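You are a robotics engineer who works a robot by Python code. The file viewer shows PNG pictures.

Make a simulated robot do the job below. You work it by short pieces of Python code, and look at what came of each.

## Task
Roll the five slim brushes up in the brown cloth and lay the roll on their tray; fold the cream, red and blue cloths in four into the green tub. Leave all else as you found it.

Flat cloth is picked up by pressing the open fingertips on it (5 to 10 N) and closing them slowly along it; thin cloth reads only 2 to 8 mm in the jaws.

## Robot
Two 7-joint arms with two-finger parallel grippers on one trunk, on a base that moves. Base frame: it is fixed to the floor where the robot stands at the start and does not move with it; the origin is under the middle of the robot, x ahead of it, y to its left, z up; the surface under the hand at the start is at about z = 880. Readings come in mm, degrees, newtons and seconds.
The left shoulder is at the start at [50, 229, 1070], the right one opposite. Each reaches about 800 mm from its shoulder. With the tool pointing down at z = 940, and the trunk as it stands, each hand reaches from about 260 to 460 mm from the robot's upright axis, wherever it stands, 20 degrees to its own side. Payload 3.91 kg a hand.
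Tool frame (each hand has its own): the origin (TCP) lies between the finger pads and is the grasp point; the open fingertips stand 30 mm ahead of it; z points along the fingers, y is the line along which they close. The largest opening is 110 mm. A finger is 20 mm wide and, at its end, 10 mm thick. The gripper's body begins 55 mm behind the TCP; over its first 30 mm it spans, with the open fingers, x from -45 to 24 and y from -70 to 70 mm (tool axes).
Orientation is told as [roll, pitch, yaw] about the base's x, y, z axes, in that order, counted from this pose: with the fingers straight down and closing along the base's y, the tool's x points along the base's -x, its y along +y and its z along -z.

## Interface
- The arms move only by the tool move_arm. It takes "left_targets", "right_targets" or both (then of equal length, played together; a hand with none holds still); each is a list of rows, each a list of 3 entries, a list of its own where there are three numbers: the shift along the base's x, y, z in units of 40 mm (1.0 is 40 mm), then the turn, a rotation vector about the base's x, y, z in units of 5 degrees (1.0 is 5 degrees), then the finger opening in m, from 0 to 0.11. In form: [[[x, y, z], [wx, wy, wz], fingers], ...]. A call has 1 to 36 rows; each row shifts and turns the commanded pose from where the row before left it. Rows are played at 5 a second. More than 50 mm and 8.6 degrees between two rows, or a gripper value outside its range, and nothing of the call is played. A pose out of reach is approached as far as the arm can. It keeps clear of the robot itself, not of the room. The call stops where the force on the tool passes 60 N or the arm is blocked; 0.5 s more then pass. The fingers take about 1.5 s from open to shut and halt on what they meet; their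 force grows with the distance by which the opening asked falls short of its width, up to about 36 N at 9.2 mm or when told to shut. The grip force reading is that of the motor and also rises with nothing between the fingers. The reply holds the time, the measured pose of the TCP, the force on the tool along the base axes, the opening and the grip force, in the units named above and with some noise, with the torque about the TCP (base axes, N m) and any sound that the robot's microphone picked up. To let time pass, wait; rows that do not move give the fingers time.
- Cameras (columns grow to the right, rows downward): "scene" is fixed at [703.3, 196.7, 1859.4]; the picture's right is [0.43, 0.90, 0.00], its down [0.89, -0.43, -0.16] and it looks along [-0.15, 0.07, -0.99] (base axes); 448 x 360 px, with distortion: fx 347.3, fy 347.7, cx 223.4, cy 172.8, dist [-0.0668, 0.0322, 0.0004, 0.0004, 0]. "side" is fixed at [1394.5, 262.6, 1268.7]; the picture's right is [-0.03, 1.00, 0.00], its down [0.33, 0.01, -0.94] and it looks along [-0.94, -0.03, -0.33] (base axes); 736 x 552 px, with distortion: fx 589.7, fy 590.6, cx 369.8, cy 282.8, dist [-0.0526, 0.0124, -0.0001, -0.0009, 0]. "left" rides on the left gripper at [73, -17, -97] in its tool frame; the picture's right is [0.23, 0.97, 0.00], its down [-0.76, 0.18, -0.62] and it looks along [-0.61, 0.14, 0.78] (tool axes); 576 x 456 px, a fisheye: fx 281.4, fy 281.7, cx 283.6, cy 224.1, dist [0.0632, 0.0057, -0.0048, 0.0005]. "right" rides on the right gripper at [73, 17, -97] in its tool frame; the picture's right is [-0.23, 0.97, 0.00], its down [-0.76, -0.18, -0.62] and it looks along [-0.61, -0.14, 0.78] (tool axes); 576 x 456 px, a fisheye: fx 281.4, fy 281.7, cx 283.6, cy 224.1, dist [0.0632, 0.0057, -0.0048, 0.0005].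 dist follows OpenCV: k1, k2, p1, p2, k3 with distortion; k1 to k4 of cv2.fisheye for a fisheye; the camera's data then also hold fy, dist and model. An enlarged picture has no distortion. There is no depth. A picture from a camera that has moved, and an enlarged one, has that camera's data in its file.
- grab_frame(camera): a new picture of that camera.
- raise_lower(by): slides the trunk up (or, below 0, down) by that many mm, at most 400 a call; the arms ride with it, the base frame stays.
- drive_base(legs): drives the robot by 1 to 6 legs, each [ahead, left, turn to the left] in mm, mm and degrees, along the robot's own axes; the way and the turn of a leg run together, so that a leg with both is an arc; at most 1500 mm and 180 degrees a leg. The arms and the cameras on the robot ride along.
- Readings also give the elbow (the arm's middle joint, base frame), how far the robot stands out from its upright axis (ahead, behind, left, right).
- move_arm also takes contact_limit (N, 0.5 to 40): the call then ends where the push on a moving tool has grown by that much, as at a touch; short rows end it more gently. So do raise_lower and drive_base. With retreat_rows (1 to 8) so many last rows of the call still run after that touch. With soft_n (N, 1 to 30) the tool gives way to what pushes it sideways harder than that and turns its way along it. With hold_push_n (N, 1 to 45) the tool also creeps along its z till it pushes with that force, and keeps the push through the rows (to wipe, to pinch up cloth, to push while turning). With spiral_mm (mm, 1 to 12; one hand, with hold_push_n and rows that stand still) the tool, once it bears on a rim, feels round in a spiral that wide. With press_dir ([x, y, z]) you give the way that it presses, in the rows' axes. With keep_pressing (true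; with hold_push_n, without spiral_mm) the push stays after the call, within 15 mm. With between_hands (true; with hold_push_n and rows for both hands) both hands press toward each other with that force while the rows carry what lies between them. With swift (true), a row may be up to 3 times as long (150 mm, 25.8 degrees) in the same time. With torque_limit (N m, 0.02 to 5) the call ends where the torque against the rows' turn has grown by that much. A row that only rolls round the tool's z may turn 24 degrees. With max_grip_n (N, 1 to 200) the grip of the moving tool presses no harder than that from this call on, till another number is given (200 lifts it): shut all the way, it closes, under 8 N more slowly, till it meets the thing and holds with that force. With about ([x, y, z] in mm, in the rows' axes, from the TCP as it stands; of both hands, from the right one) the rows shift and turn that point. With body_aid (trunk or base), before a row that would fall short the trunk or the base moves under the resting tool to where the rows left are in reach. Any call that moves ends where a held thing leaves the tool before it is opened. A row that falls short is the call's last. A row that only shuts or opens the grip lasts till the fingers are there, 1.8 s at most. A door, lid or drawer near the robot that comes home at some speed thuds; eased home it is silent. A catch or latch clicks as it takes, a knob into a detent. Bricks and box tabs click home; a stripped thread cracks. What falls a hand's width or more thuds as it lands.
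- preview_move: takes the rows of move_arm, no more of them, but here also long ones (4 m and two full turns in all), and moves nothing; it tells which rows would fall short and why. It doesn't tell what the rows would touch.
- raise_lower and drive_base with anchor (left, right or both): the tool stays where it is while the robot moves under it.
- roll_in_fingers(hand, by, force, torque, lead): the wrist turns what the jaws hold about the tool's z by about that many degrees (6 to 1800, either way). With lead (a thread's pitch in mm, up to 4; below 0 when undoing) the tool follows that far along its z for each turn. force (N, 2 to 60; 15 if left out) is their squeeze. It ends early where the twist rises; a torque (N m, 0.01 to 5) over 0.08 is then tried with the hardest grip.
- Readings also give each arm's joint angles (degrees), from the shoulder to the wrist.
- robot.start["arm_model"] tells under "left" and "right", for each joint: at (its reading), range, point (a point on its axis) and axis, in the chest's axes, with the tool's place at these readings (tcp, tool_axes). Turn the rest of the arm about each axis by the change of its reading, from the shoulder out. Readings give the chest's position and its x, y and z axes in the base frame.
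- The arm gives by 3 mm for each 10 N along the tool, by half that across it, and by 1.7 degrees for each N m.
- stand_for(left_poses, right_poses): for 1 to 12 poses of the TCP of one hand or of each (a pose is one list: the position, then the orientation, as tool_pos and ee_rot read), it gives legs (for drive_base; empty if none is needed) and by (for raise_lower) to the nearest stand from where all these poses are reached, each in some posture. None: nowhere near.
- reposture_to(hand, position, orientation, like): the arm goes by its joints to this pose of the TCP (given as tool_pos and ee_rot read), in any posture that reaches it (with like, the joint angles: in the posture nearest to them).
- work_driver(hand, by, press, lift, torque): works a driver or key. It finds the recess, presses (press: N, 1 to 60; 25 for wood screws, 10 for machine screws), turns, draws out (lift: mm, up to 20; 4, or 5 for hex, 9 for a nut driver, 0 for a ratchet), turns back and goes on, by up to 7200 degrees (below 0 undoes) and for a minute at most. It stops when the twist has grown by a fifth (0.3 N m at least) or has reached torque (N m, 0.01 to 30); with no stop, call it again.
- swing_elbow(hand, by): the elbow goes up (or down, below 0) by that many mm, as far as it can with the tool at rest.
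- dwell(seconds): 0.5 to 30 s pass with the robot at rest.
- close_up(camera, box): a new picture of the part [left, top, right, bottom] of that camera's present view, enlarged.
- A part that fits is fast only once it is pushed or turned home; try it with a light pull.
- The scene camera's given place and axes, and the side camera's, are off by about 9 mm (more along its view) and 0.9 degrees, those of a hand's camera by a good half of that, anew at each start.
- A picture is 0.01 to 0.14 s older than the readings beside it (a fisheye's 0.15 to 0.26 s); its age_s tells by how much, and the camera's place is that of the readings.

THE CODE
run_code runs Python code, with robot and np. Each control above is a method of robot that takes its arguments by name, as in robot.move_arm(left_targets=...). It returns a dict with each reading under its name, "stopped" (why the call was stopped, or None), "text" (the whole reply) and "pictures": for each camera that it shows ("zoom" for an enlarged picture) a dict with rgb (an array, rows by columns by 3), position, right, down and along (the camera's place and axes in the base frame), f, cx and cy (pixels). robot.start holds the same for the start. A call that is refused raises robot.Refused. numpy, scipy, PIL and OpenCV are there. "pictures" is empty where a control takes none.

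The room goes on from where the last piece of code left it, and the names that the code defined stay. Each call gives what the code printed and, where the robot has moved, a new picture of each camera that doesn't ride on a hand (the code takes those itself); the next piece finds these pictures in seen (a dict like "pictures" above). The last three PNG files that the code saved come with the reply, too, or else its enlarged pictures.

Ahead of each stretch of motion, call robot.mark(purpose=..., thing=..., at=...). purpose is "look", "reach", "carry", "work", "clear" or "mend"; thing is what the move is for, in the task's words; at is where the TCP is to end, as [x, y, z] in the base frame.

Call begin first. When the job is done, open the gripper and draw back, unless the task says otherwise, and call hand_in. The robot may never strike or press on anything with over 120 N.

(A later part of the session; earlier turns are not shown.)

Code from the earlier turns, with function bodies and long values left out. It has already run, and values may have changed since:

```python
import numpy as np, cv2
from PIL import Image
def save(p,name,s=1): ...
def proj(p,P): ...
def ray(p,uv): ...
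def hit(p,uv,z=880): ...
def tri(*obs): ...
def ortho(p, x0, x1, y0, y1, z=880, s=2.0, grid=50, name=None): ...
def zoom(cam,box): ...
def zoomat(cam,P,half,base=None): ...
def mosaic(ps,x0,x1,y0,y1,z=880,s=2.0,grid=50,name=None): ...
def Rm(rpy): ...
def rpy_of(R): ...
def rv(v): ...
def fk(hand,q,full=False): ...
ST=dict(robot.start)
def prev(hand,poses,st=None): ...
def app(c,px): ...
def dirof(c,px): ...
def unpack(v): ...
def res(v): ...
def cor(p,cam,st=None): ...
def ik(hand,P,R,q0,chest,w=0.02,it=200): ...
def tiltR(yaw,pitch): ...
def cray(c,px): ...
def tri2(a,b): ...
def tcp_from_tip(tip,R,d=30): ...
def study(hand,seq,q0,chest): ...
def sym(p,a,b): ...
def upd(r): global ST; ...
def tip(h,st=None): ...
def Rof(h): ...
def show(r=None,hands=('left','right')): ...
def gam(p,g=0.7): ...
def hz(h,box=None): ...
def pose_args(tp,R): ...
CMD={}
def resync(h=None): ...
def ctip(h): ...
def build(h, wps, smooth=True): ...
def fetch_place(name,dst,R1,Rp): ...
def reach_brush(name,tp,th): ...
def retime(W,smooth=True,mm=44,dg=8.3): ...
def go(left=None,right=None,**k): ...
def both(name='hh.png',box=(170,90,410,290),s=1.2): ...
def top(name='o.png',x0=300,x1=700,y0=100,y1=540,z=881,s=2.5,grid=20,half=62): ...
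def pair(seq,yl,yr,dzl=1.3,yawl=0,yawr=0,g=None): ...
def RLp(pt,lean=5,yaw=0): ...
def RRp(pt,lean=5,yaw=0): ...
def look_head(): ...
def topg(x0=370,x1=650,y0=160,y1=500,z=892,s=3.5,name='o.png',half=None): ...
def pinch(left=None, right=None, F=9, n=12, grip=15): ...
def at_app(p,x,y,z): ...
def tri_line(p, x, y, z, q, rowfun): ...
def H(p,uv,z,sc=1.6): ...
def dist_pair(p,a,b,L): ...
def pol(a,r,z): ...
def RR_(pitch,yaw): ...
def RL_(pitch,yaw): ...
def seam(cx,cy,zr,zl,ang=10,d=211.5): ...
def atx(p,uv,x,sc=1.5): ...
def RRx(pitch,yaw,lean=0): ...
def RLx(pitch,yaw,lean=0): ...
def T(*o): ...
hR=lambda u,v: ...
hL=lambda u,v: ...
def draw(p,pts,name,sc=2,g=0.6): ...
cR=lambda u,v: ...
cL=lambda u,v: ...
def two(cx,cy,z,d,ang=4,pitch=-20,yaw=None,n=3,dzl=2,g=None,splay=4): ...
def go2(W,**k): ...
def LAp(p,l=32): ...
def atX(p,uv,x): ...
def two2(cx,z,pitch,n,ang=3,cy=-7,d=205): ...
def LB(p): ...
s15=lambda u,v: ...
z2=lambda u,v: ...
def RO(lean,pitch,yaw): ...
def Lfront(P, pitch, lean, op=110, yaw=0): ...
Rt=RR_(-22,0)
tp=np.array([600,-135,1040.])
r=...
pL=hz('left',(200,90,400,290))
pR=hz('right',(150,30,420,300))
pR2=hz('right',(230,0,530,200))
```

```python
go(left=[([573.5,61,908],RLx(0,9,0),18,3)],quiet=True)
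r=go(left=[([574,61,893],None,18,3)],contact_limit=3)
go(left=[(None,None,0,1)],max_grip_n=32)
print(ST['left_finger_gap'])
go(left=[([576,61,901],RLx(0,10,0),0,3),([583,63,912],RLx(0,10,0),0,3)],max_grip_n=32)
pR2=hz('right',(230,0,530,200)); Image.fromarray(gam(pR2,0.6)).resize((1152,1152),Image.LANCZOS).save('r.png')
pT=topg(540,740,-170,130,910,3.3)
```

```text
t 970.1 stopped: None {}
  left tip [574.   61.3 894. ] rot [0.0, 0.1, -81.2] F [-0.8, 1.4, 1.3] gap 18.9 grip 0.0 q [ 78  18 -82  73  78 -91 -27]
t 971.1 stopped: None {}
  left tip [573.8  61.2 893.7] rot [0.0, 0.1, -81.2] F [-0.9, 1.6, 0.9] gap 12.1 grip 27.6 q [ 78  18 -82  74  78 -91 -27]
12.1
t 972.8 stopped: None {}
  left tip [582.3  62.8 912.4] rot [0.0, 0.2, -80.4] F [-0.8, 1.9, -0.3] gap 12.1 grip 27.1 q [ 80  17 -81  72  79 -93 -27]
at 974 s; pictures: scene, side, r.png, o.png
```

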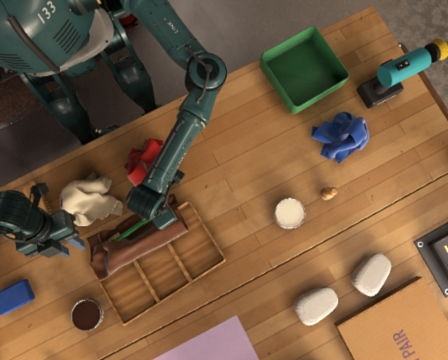

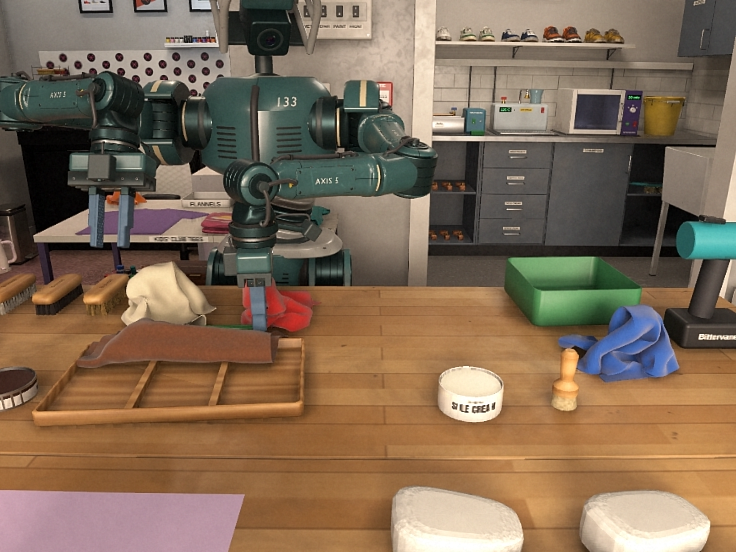

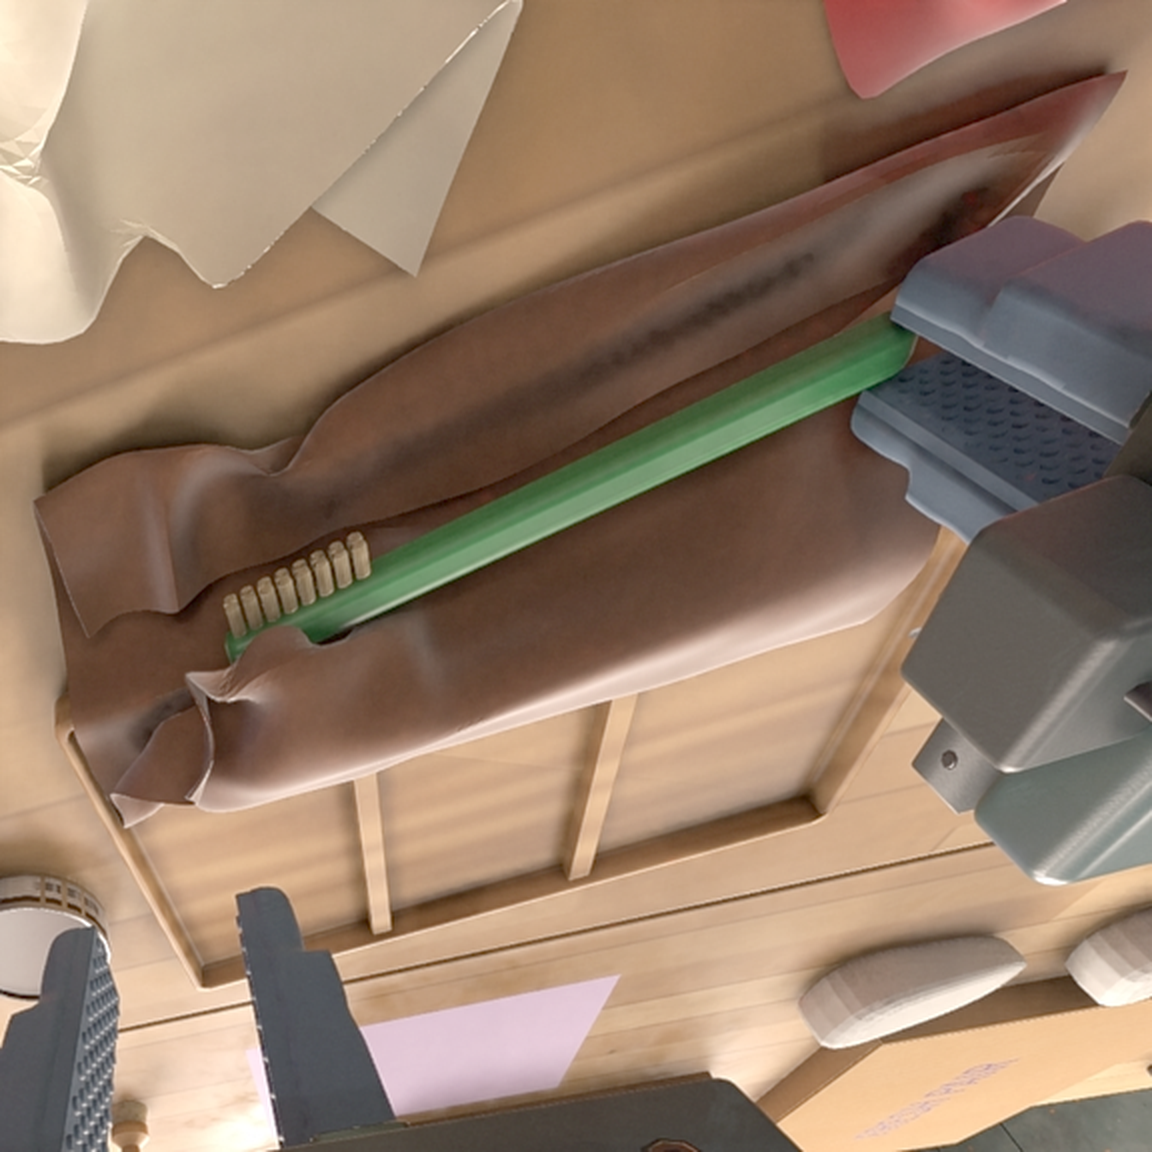

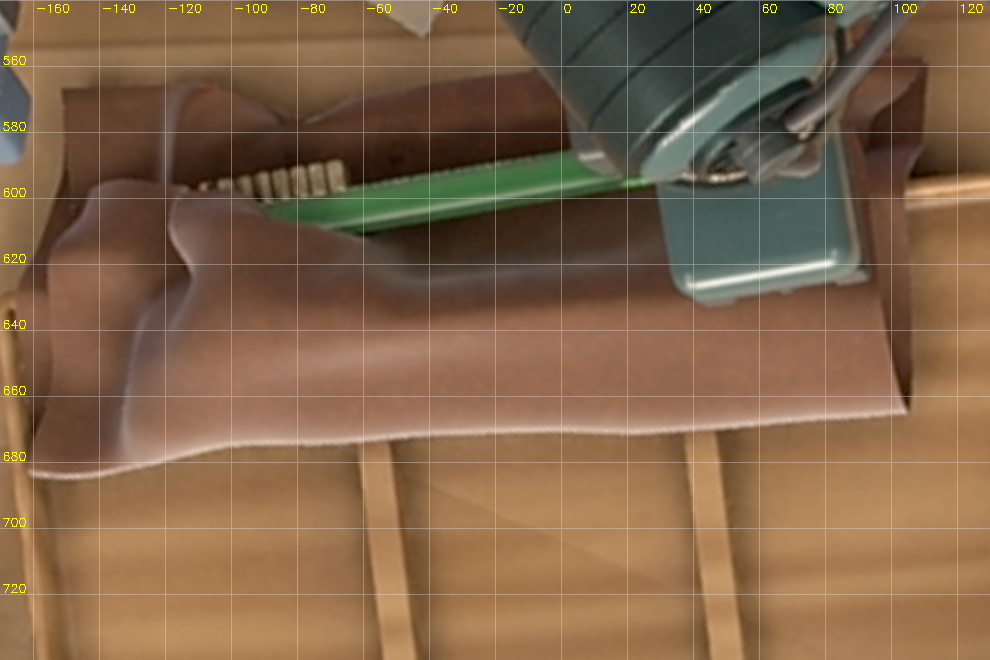

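```python
def gpose(head,psi,z,pitch=0):
    a=np.radians(psi); return [head[0]-168*np.sin(a),head[1]+168*np.cos(a),z],RLx(pitch,psi,0)
go(left=[([574,70,915],RLx(0,8,0),0,2),([566,150,928],RLx(-8,6,0),0,5),([574,255,926],RLx(-18,5,0),0,6),(*gpose((603,112),4,914,-22),0,4)],
   right=[([606,-120,990],RR_(-25,0),30,6)],max_grip_n=32)
pR2=hz('right',(260,0,560,200)); Image.fromarray(gam(pR2,0.6)).resize((1152,1152),Image.LANCZOS).save('r.png')
pT=topg(540,720,-20,200,910,4.5)
sd=cor(zoomat('side',[610,110,910],80),'side'); save(sd,'z1.png',1.5)
```

```text
t 977.6 stopped: None {}
  left tip [591.  280.1 914.5] rot [21.8, 0.1, -85.9] F [-0.7, 1.3, -0.3] gap 12.1 grip 27.3 q [ 76  56 -81  98  66 -74 -41]
  right tip [ 606.1 -120.8  990.1] rot [-0.1, -24.7, 0.0] F [-0.1, 0.0, -0.2] gap 28.7 grip 0.1 q [ 96  32 -96  97  72 -77  68]
at 978 s; pictures: scene, side, r.png, o.png, z1.png
```

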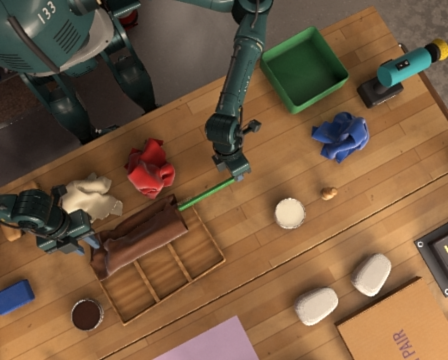

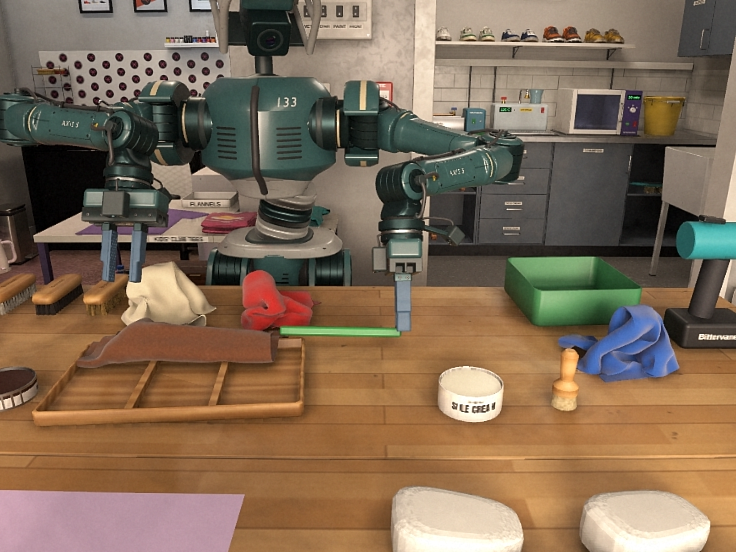

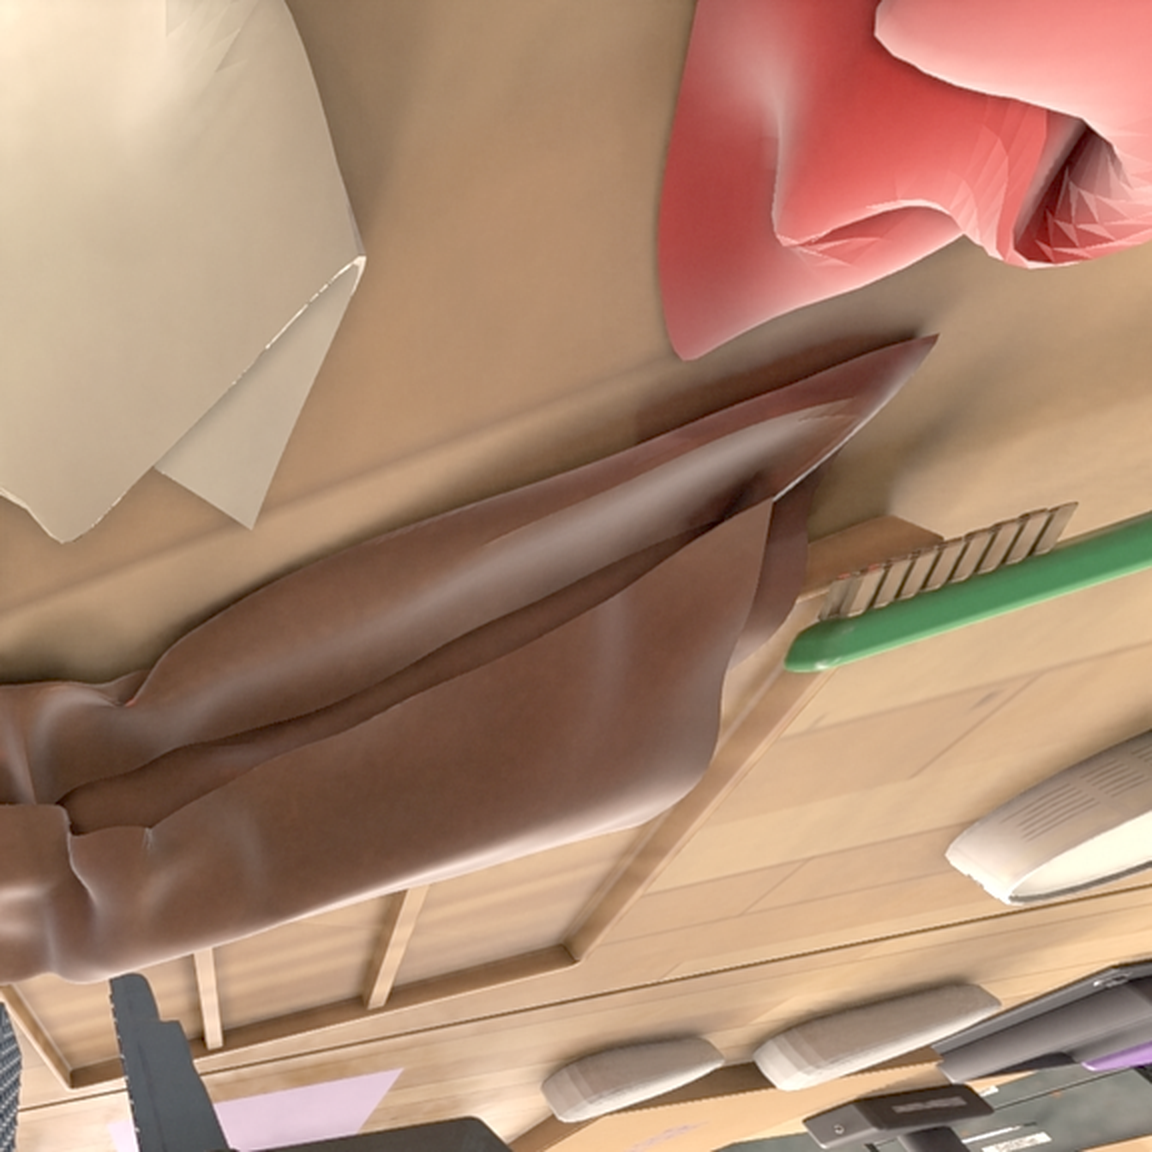

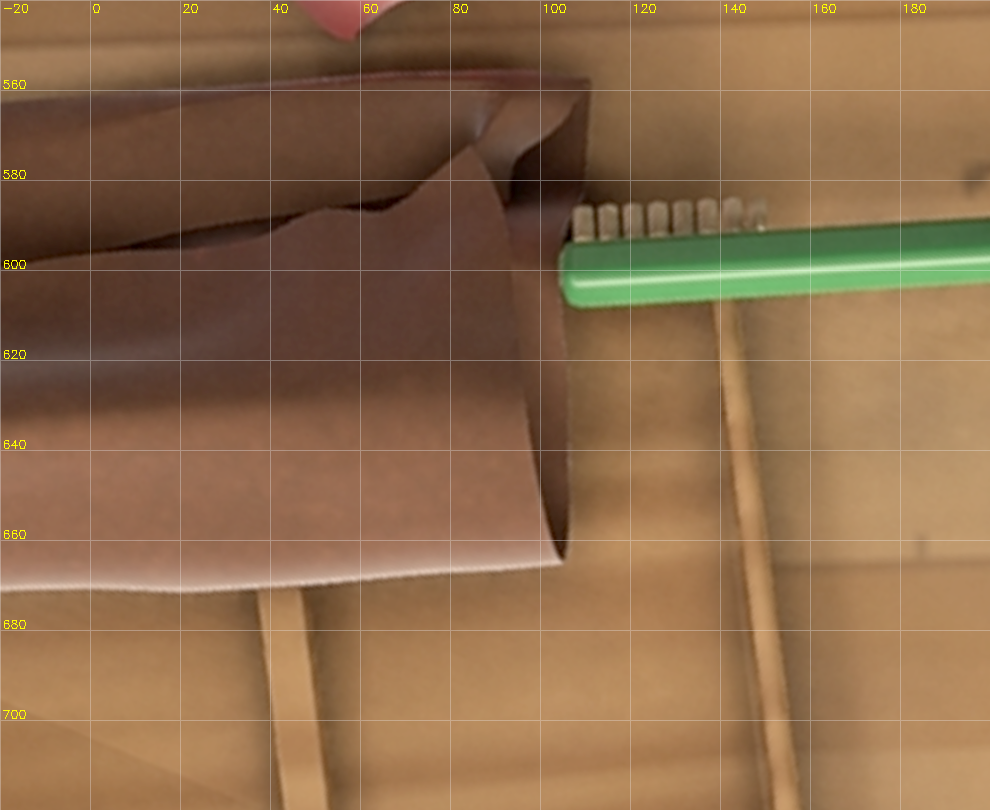

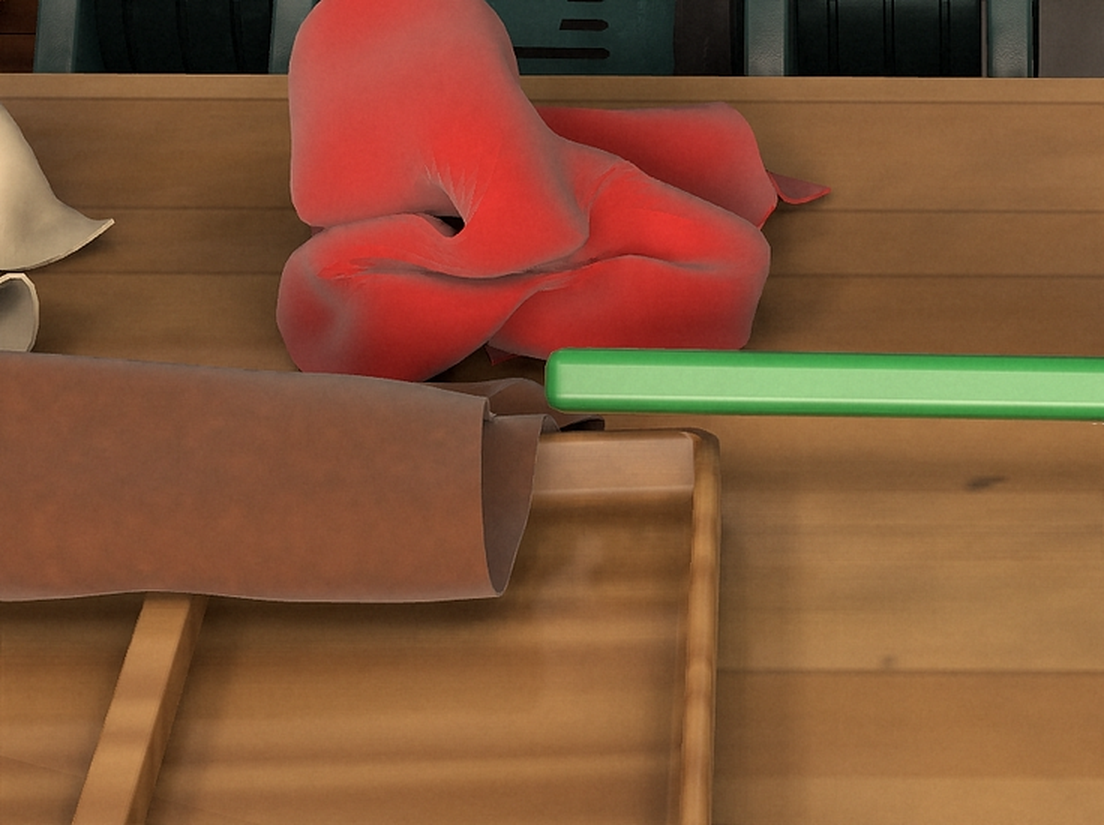

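```python
b=hz('left'); uv=proj(b,[620,95,910])[0]; print(uv)
Image.fromarray(gam(b,0.7)).resize((1152,912),Image.LANCZOS).save('l.png')
for uv_,x in (((487,400),628),((487,400),635),((484,500),655),((500,596),665),((540,418),600),((492,413),585)): print(np.round(atX(sd,s15(*uv_),x),1))
print('green',np.round(atX(sd,s15(560,349),600),1),np.round(atX(sd,s15(560,412),606),1))
for uv_,x in (((773,500),575),((765,580),592),((745,630),603),((725,675),614),((718,740),630)): print('R',np.round(atX(pR2,z2(*uv_),x-5),1))
```

```text
[257.1 341.7]
[628.  98. 922.]
[635. 100. 925.]
[655. 102. 912.]
[665. 106. 895.]
[600. 103. 905.]
[585.  90. 899.]
green [600. 108. 921.] [606. 109. 909.]
R [570.  91. 891.]
R [587. 101. 896.]
R [598. 103. 900.]
R [609. 105. 903.]
R [625. 110. 912.]
at 978 s; pictures: l.png
```

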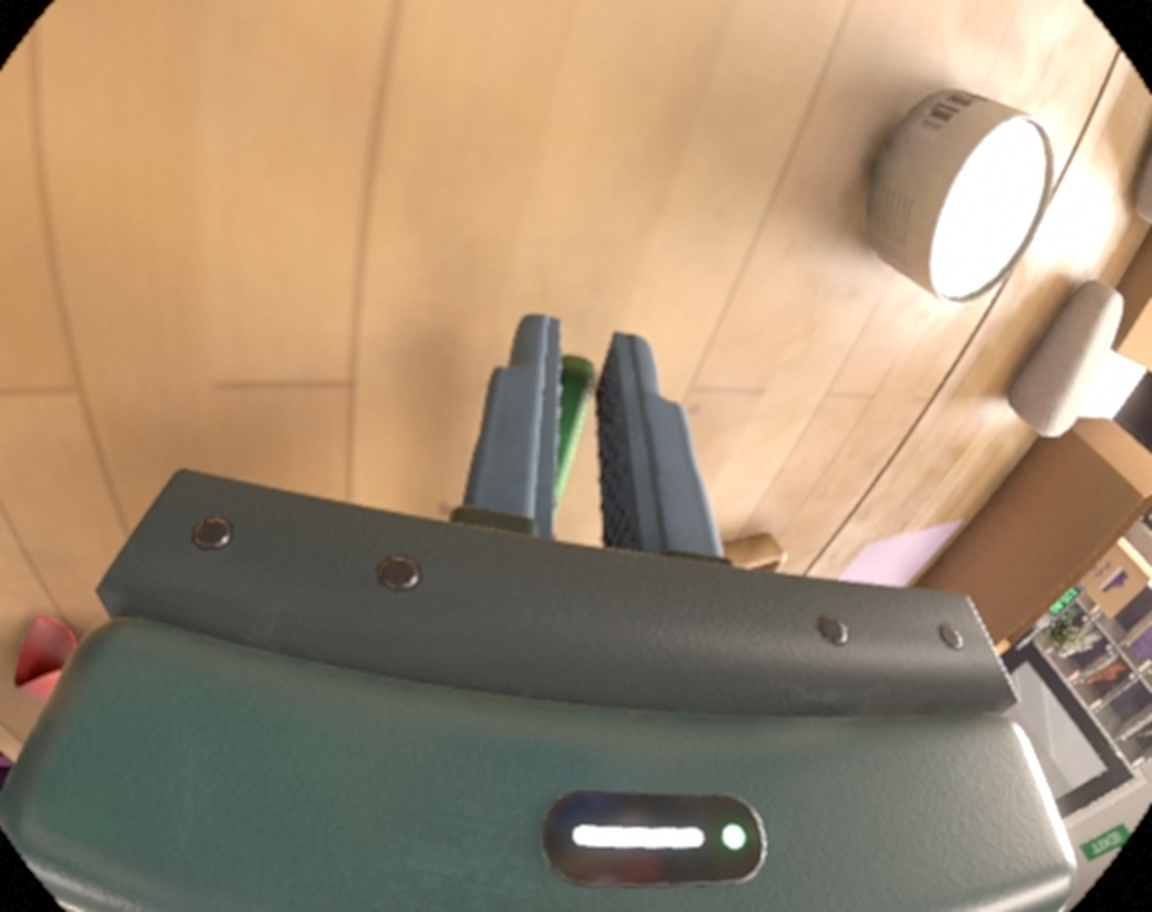

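```python
def gpose(head,psi,zc,pitch=-5,lean=0):
    a=np.radians(psi); l=np.radians(lean)
    return [head[0]+2.5-175*np.sin(a),head[1]+175*np.cos(a),zc+1.2-175*np.sin(l)],RLx(pitch,psi,lean)
W=[(*gpose((622,112),4,911,-6,-1.5),0,3),(*gpose((623,104),4,907,-5,-2.5),0,2),(*gpose((623,84),4,906.5,-5,-2.5),0,4)]
r=go(left=W,max_grip_n=32)
pR2=hz('right',(330,0,560,200)); Image.fromarray(gam(pR2,0.6)).resize((1152,1152),Image.LANCZOS).save('r.png')
pT=topg(540,720,-20,200,910,4.5)
sd=cor(zoomat('side',[610,110,910],80),'side'); save(sd,'z1.png',1.5)
```

```text
t 979.8 stopped: None {}
  left tip [613.3 259.1 915.8] rot [5.1, 2.6, -85.8] F [-0.6, 1.8, -0.1] gap 12.1 grip 27.6 q [ 82  40 -83  75  78 -87 -52]
at 980 s; pictures: scene, side, r.png, o.png, z1.png
```

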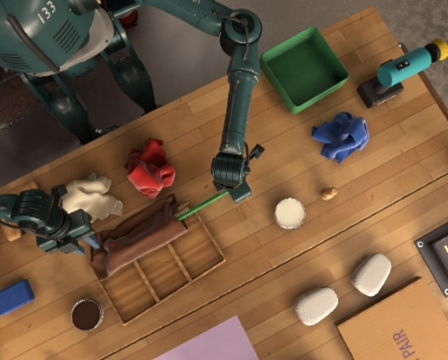

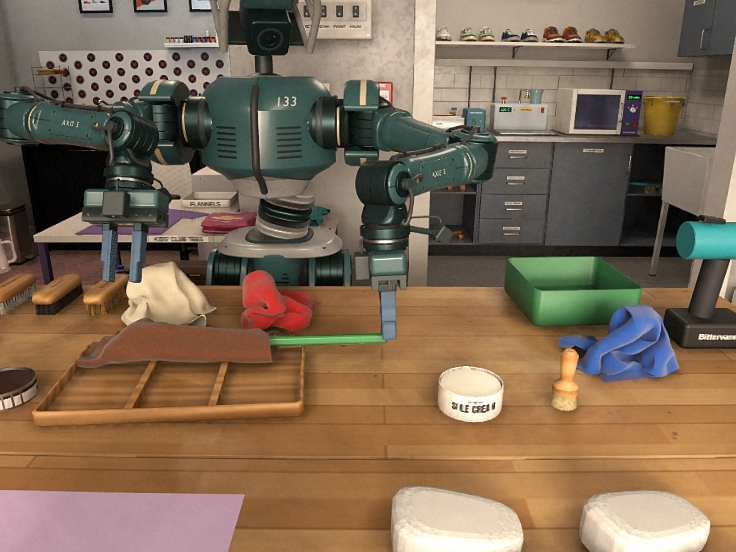

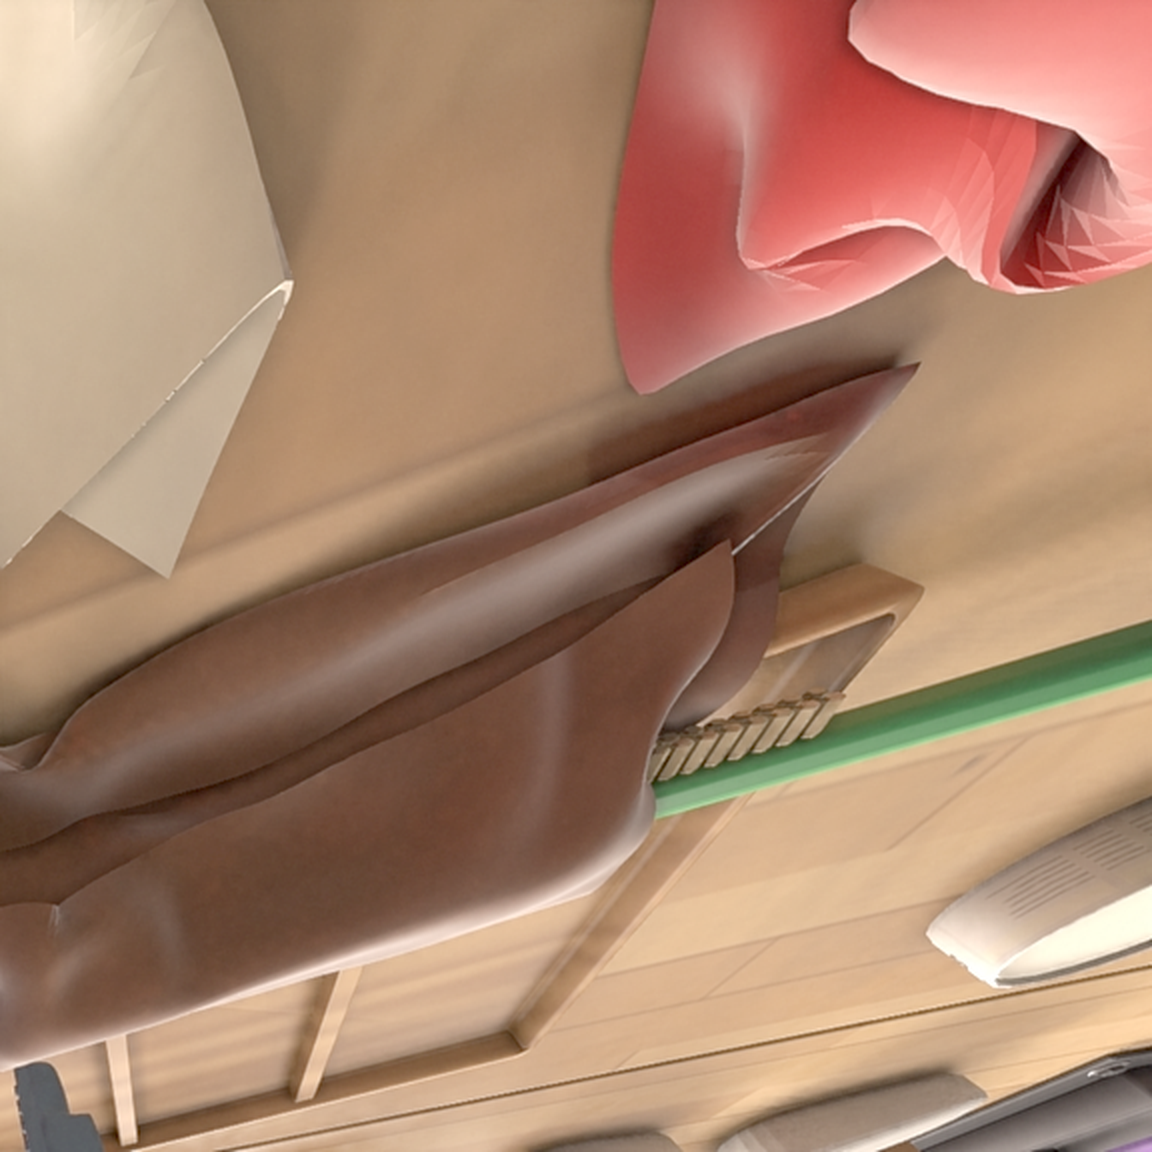

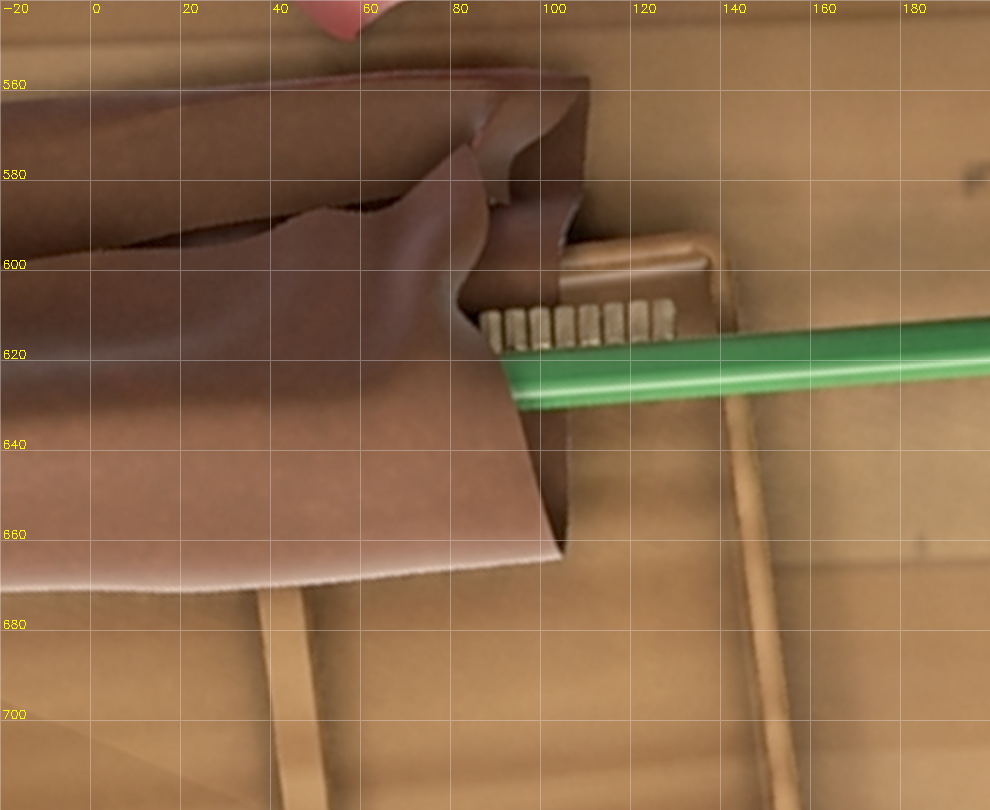

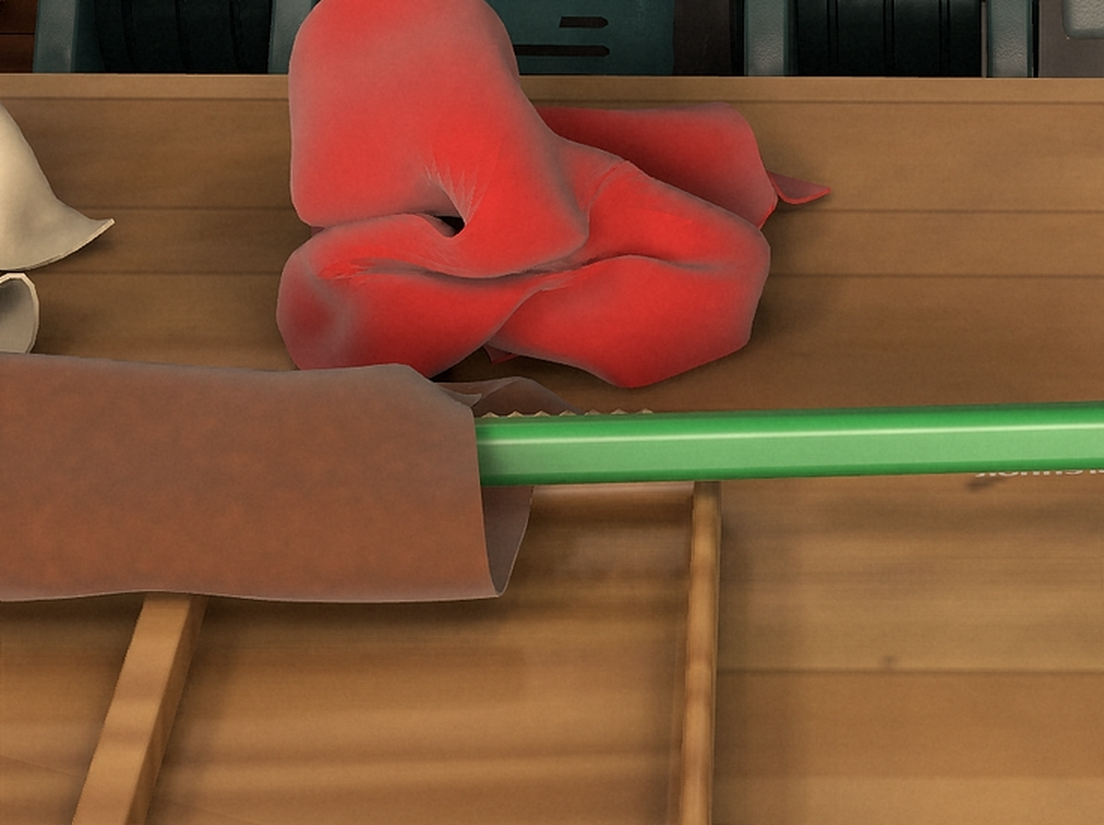

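```python
W=[(*gpose((622,84),4,914,-15,-1.5),0,3),(*gpose((618,84),4,919,-28,-0.5),0,3),(*gpose((610,82),4,917,-30,-0.5),0,3)]
r=go(left=W,max_grip_n=32)
pR2=hz('right',(330,0,560,200)); Image.fromarray(gam(pR2,0.6)).resize((1152,1152),Image.LANCZOS).save('r.png')
pT=topg(540,720,-20,200,910,4.5)
sd=cor(zoomat('side',[610,110,910],80),'side'); save(sd,'z1.png',1.5)
```

```text
t 982.1 stopped: None {}
  left tip [599.8 257.4 919.2] rot [30.0, 0.4, -86.0] F [-0.3, 1.3, -0.3] gap 12.1 grip 27.0 q [ 76  55 -83 104  56 -70 -33]
at 982 s; pictures: scene, side, r.png, o.png, z1.png
```

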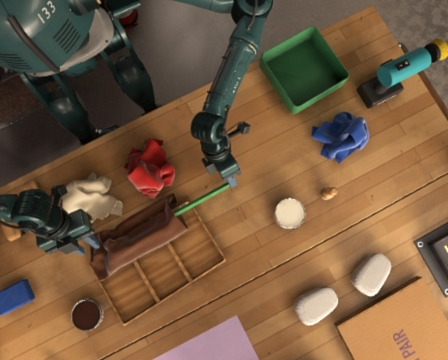

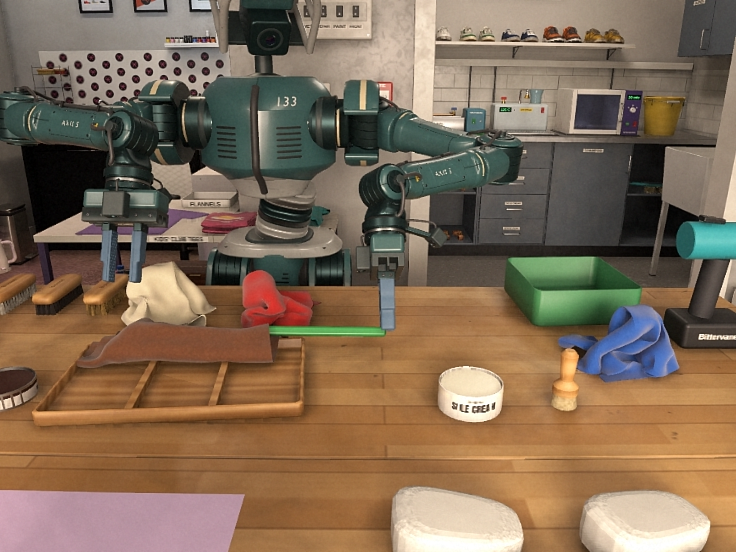

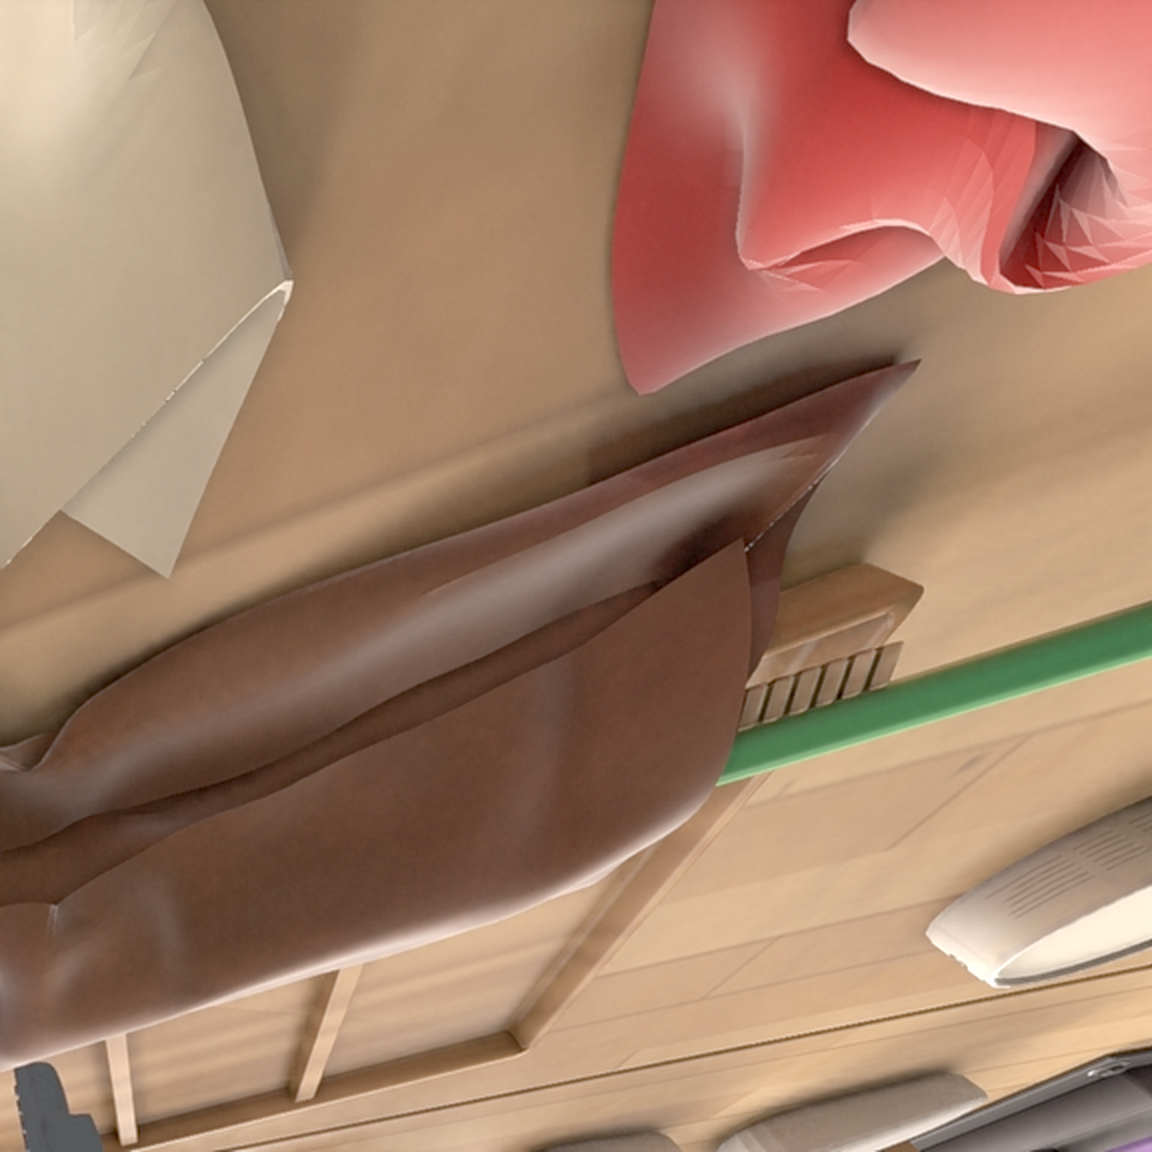

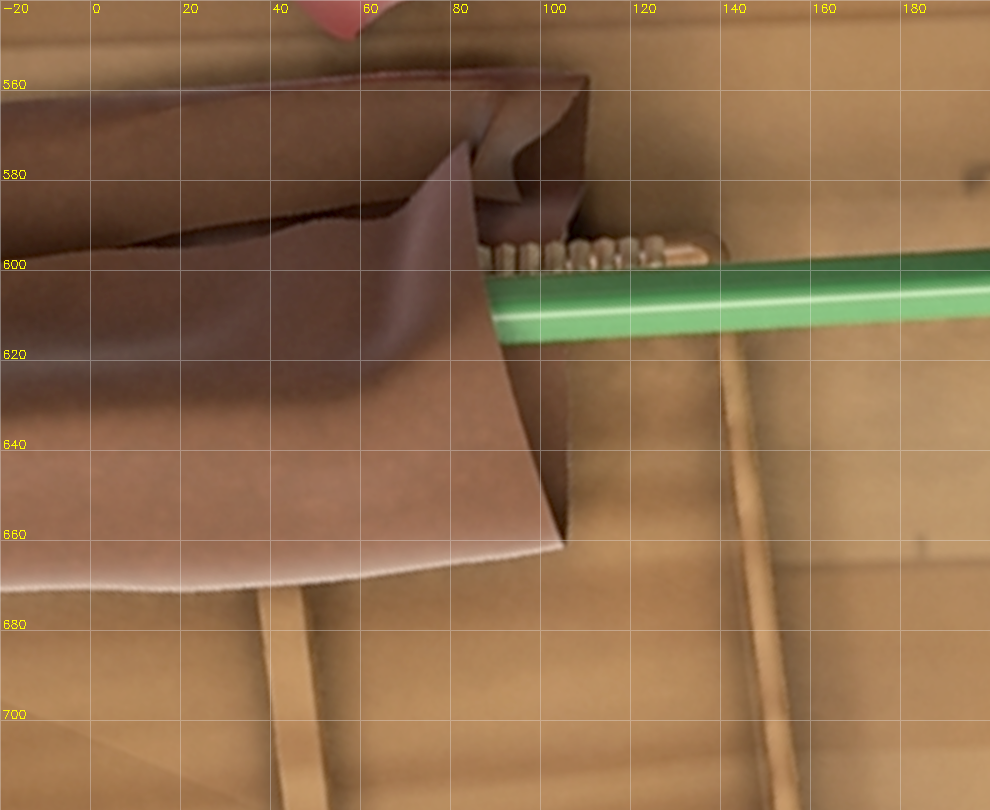

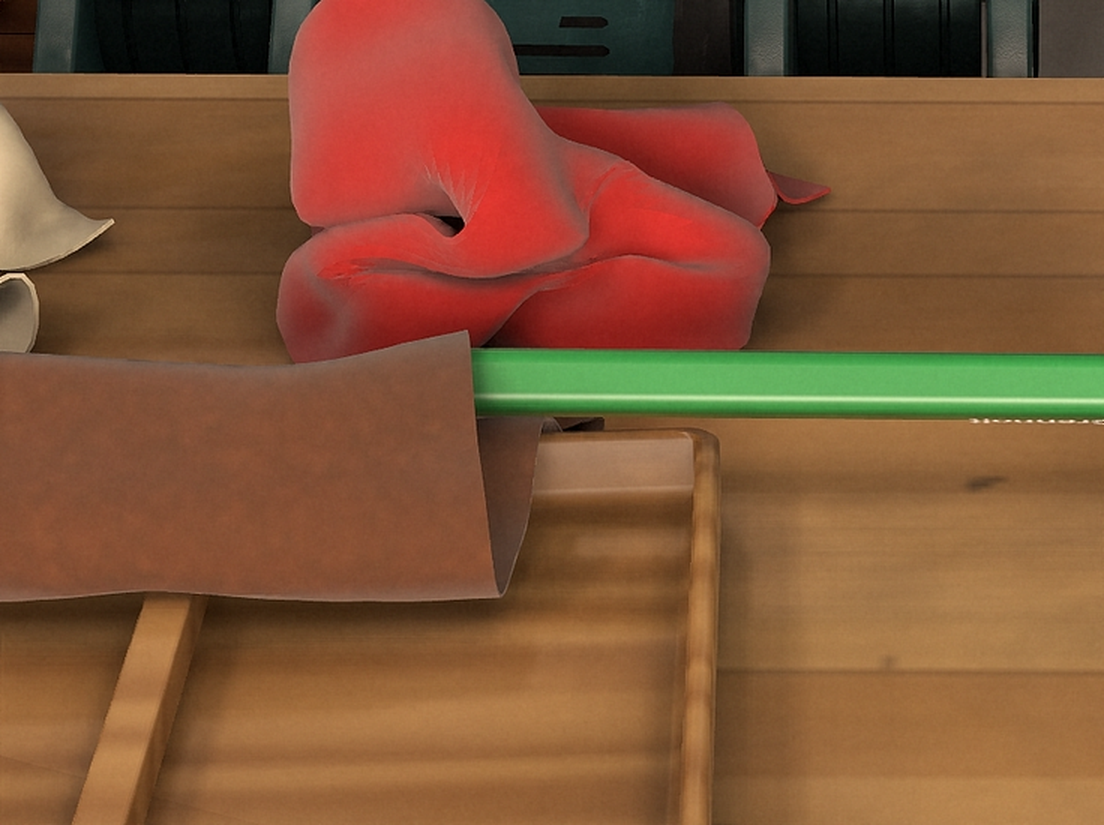

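```python
W=[(*gpose((604,77),4,915,-30,-0.5),0,2),(*gpose((603,62),4,911.5,-28,-0.5),0,3),(*gpose((604,25),4,910.5,-22,-0.5),0,5)]
r=go(left=W,max_grip_n=32)
pR2=hz('right',(280,0,540,200)); Image.fromarray(gam(pR2,0.6)).resize((1152,1152),Image.LANCZOS).save('r.png')
pT=topg(540,720,-170,160,910,3.3)
sd=cor(zoomat('side',[620,10,910],150),'side'); save(sd,'z1.png',1.5)
```

```text
t 984.5 stopped: None {}
  left tip [594.2 199.7 913.6] rot [22.2, 0.5, -86.0] F [-0.3, 1.3, -0.4] gap 12.1 grip 27.3 q [ 77  45 -82  99  61 -78 -31]
at 985 s; pictures: scene, side, r.png, o.png, z1.png
```

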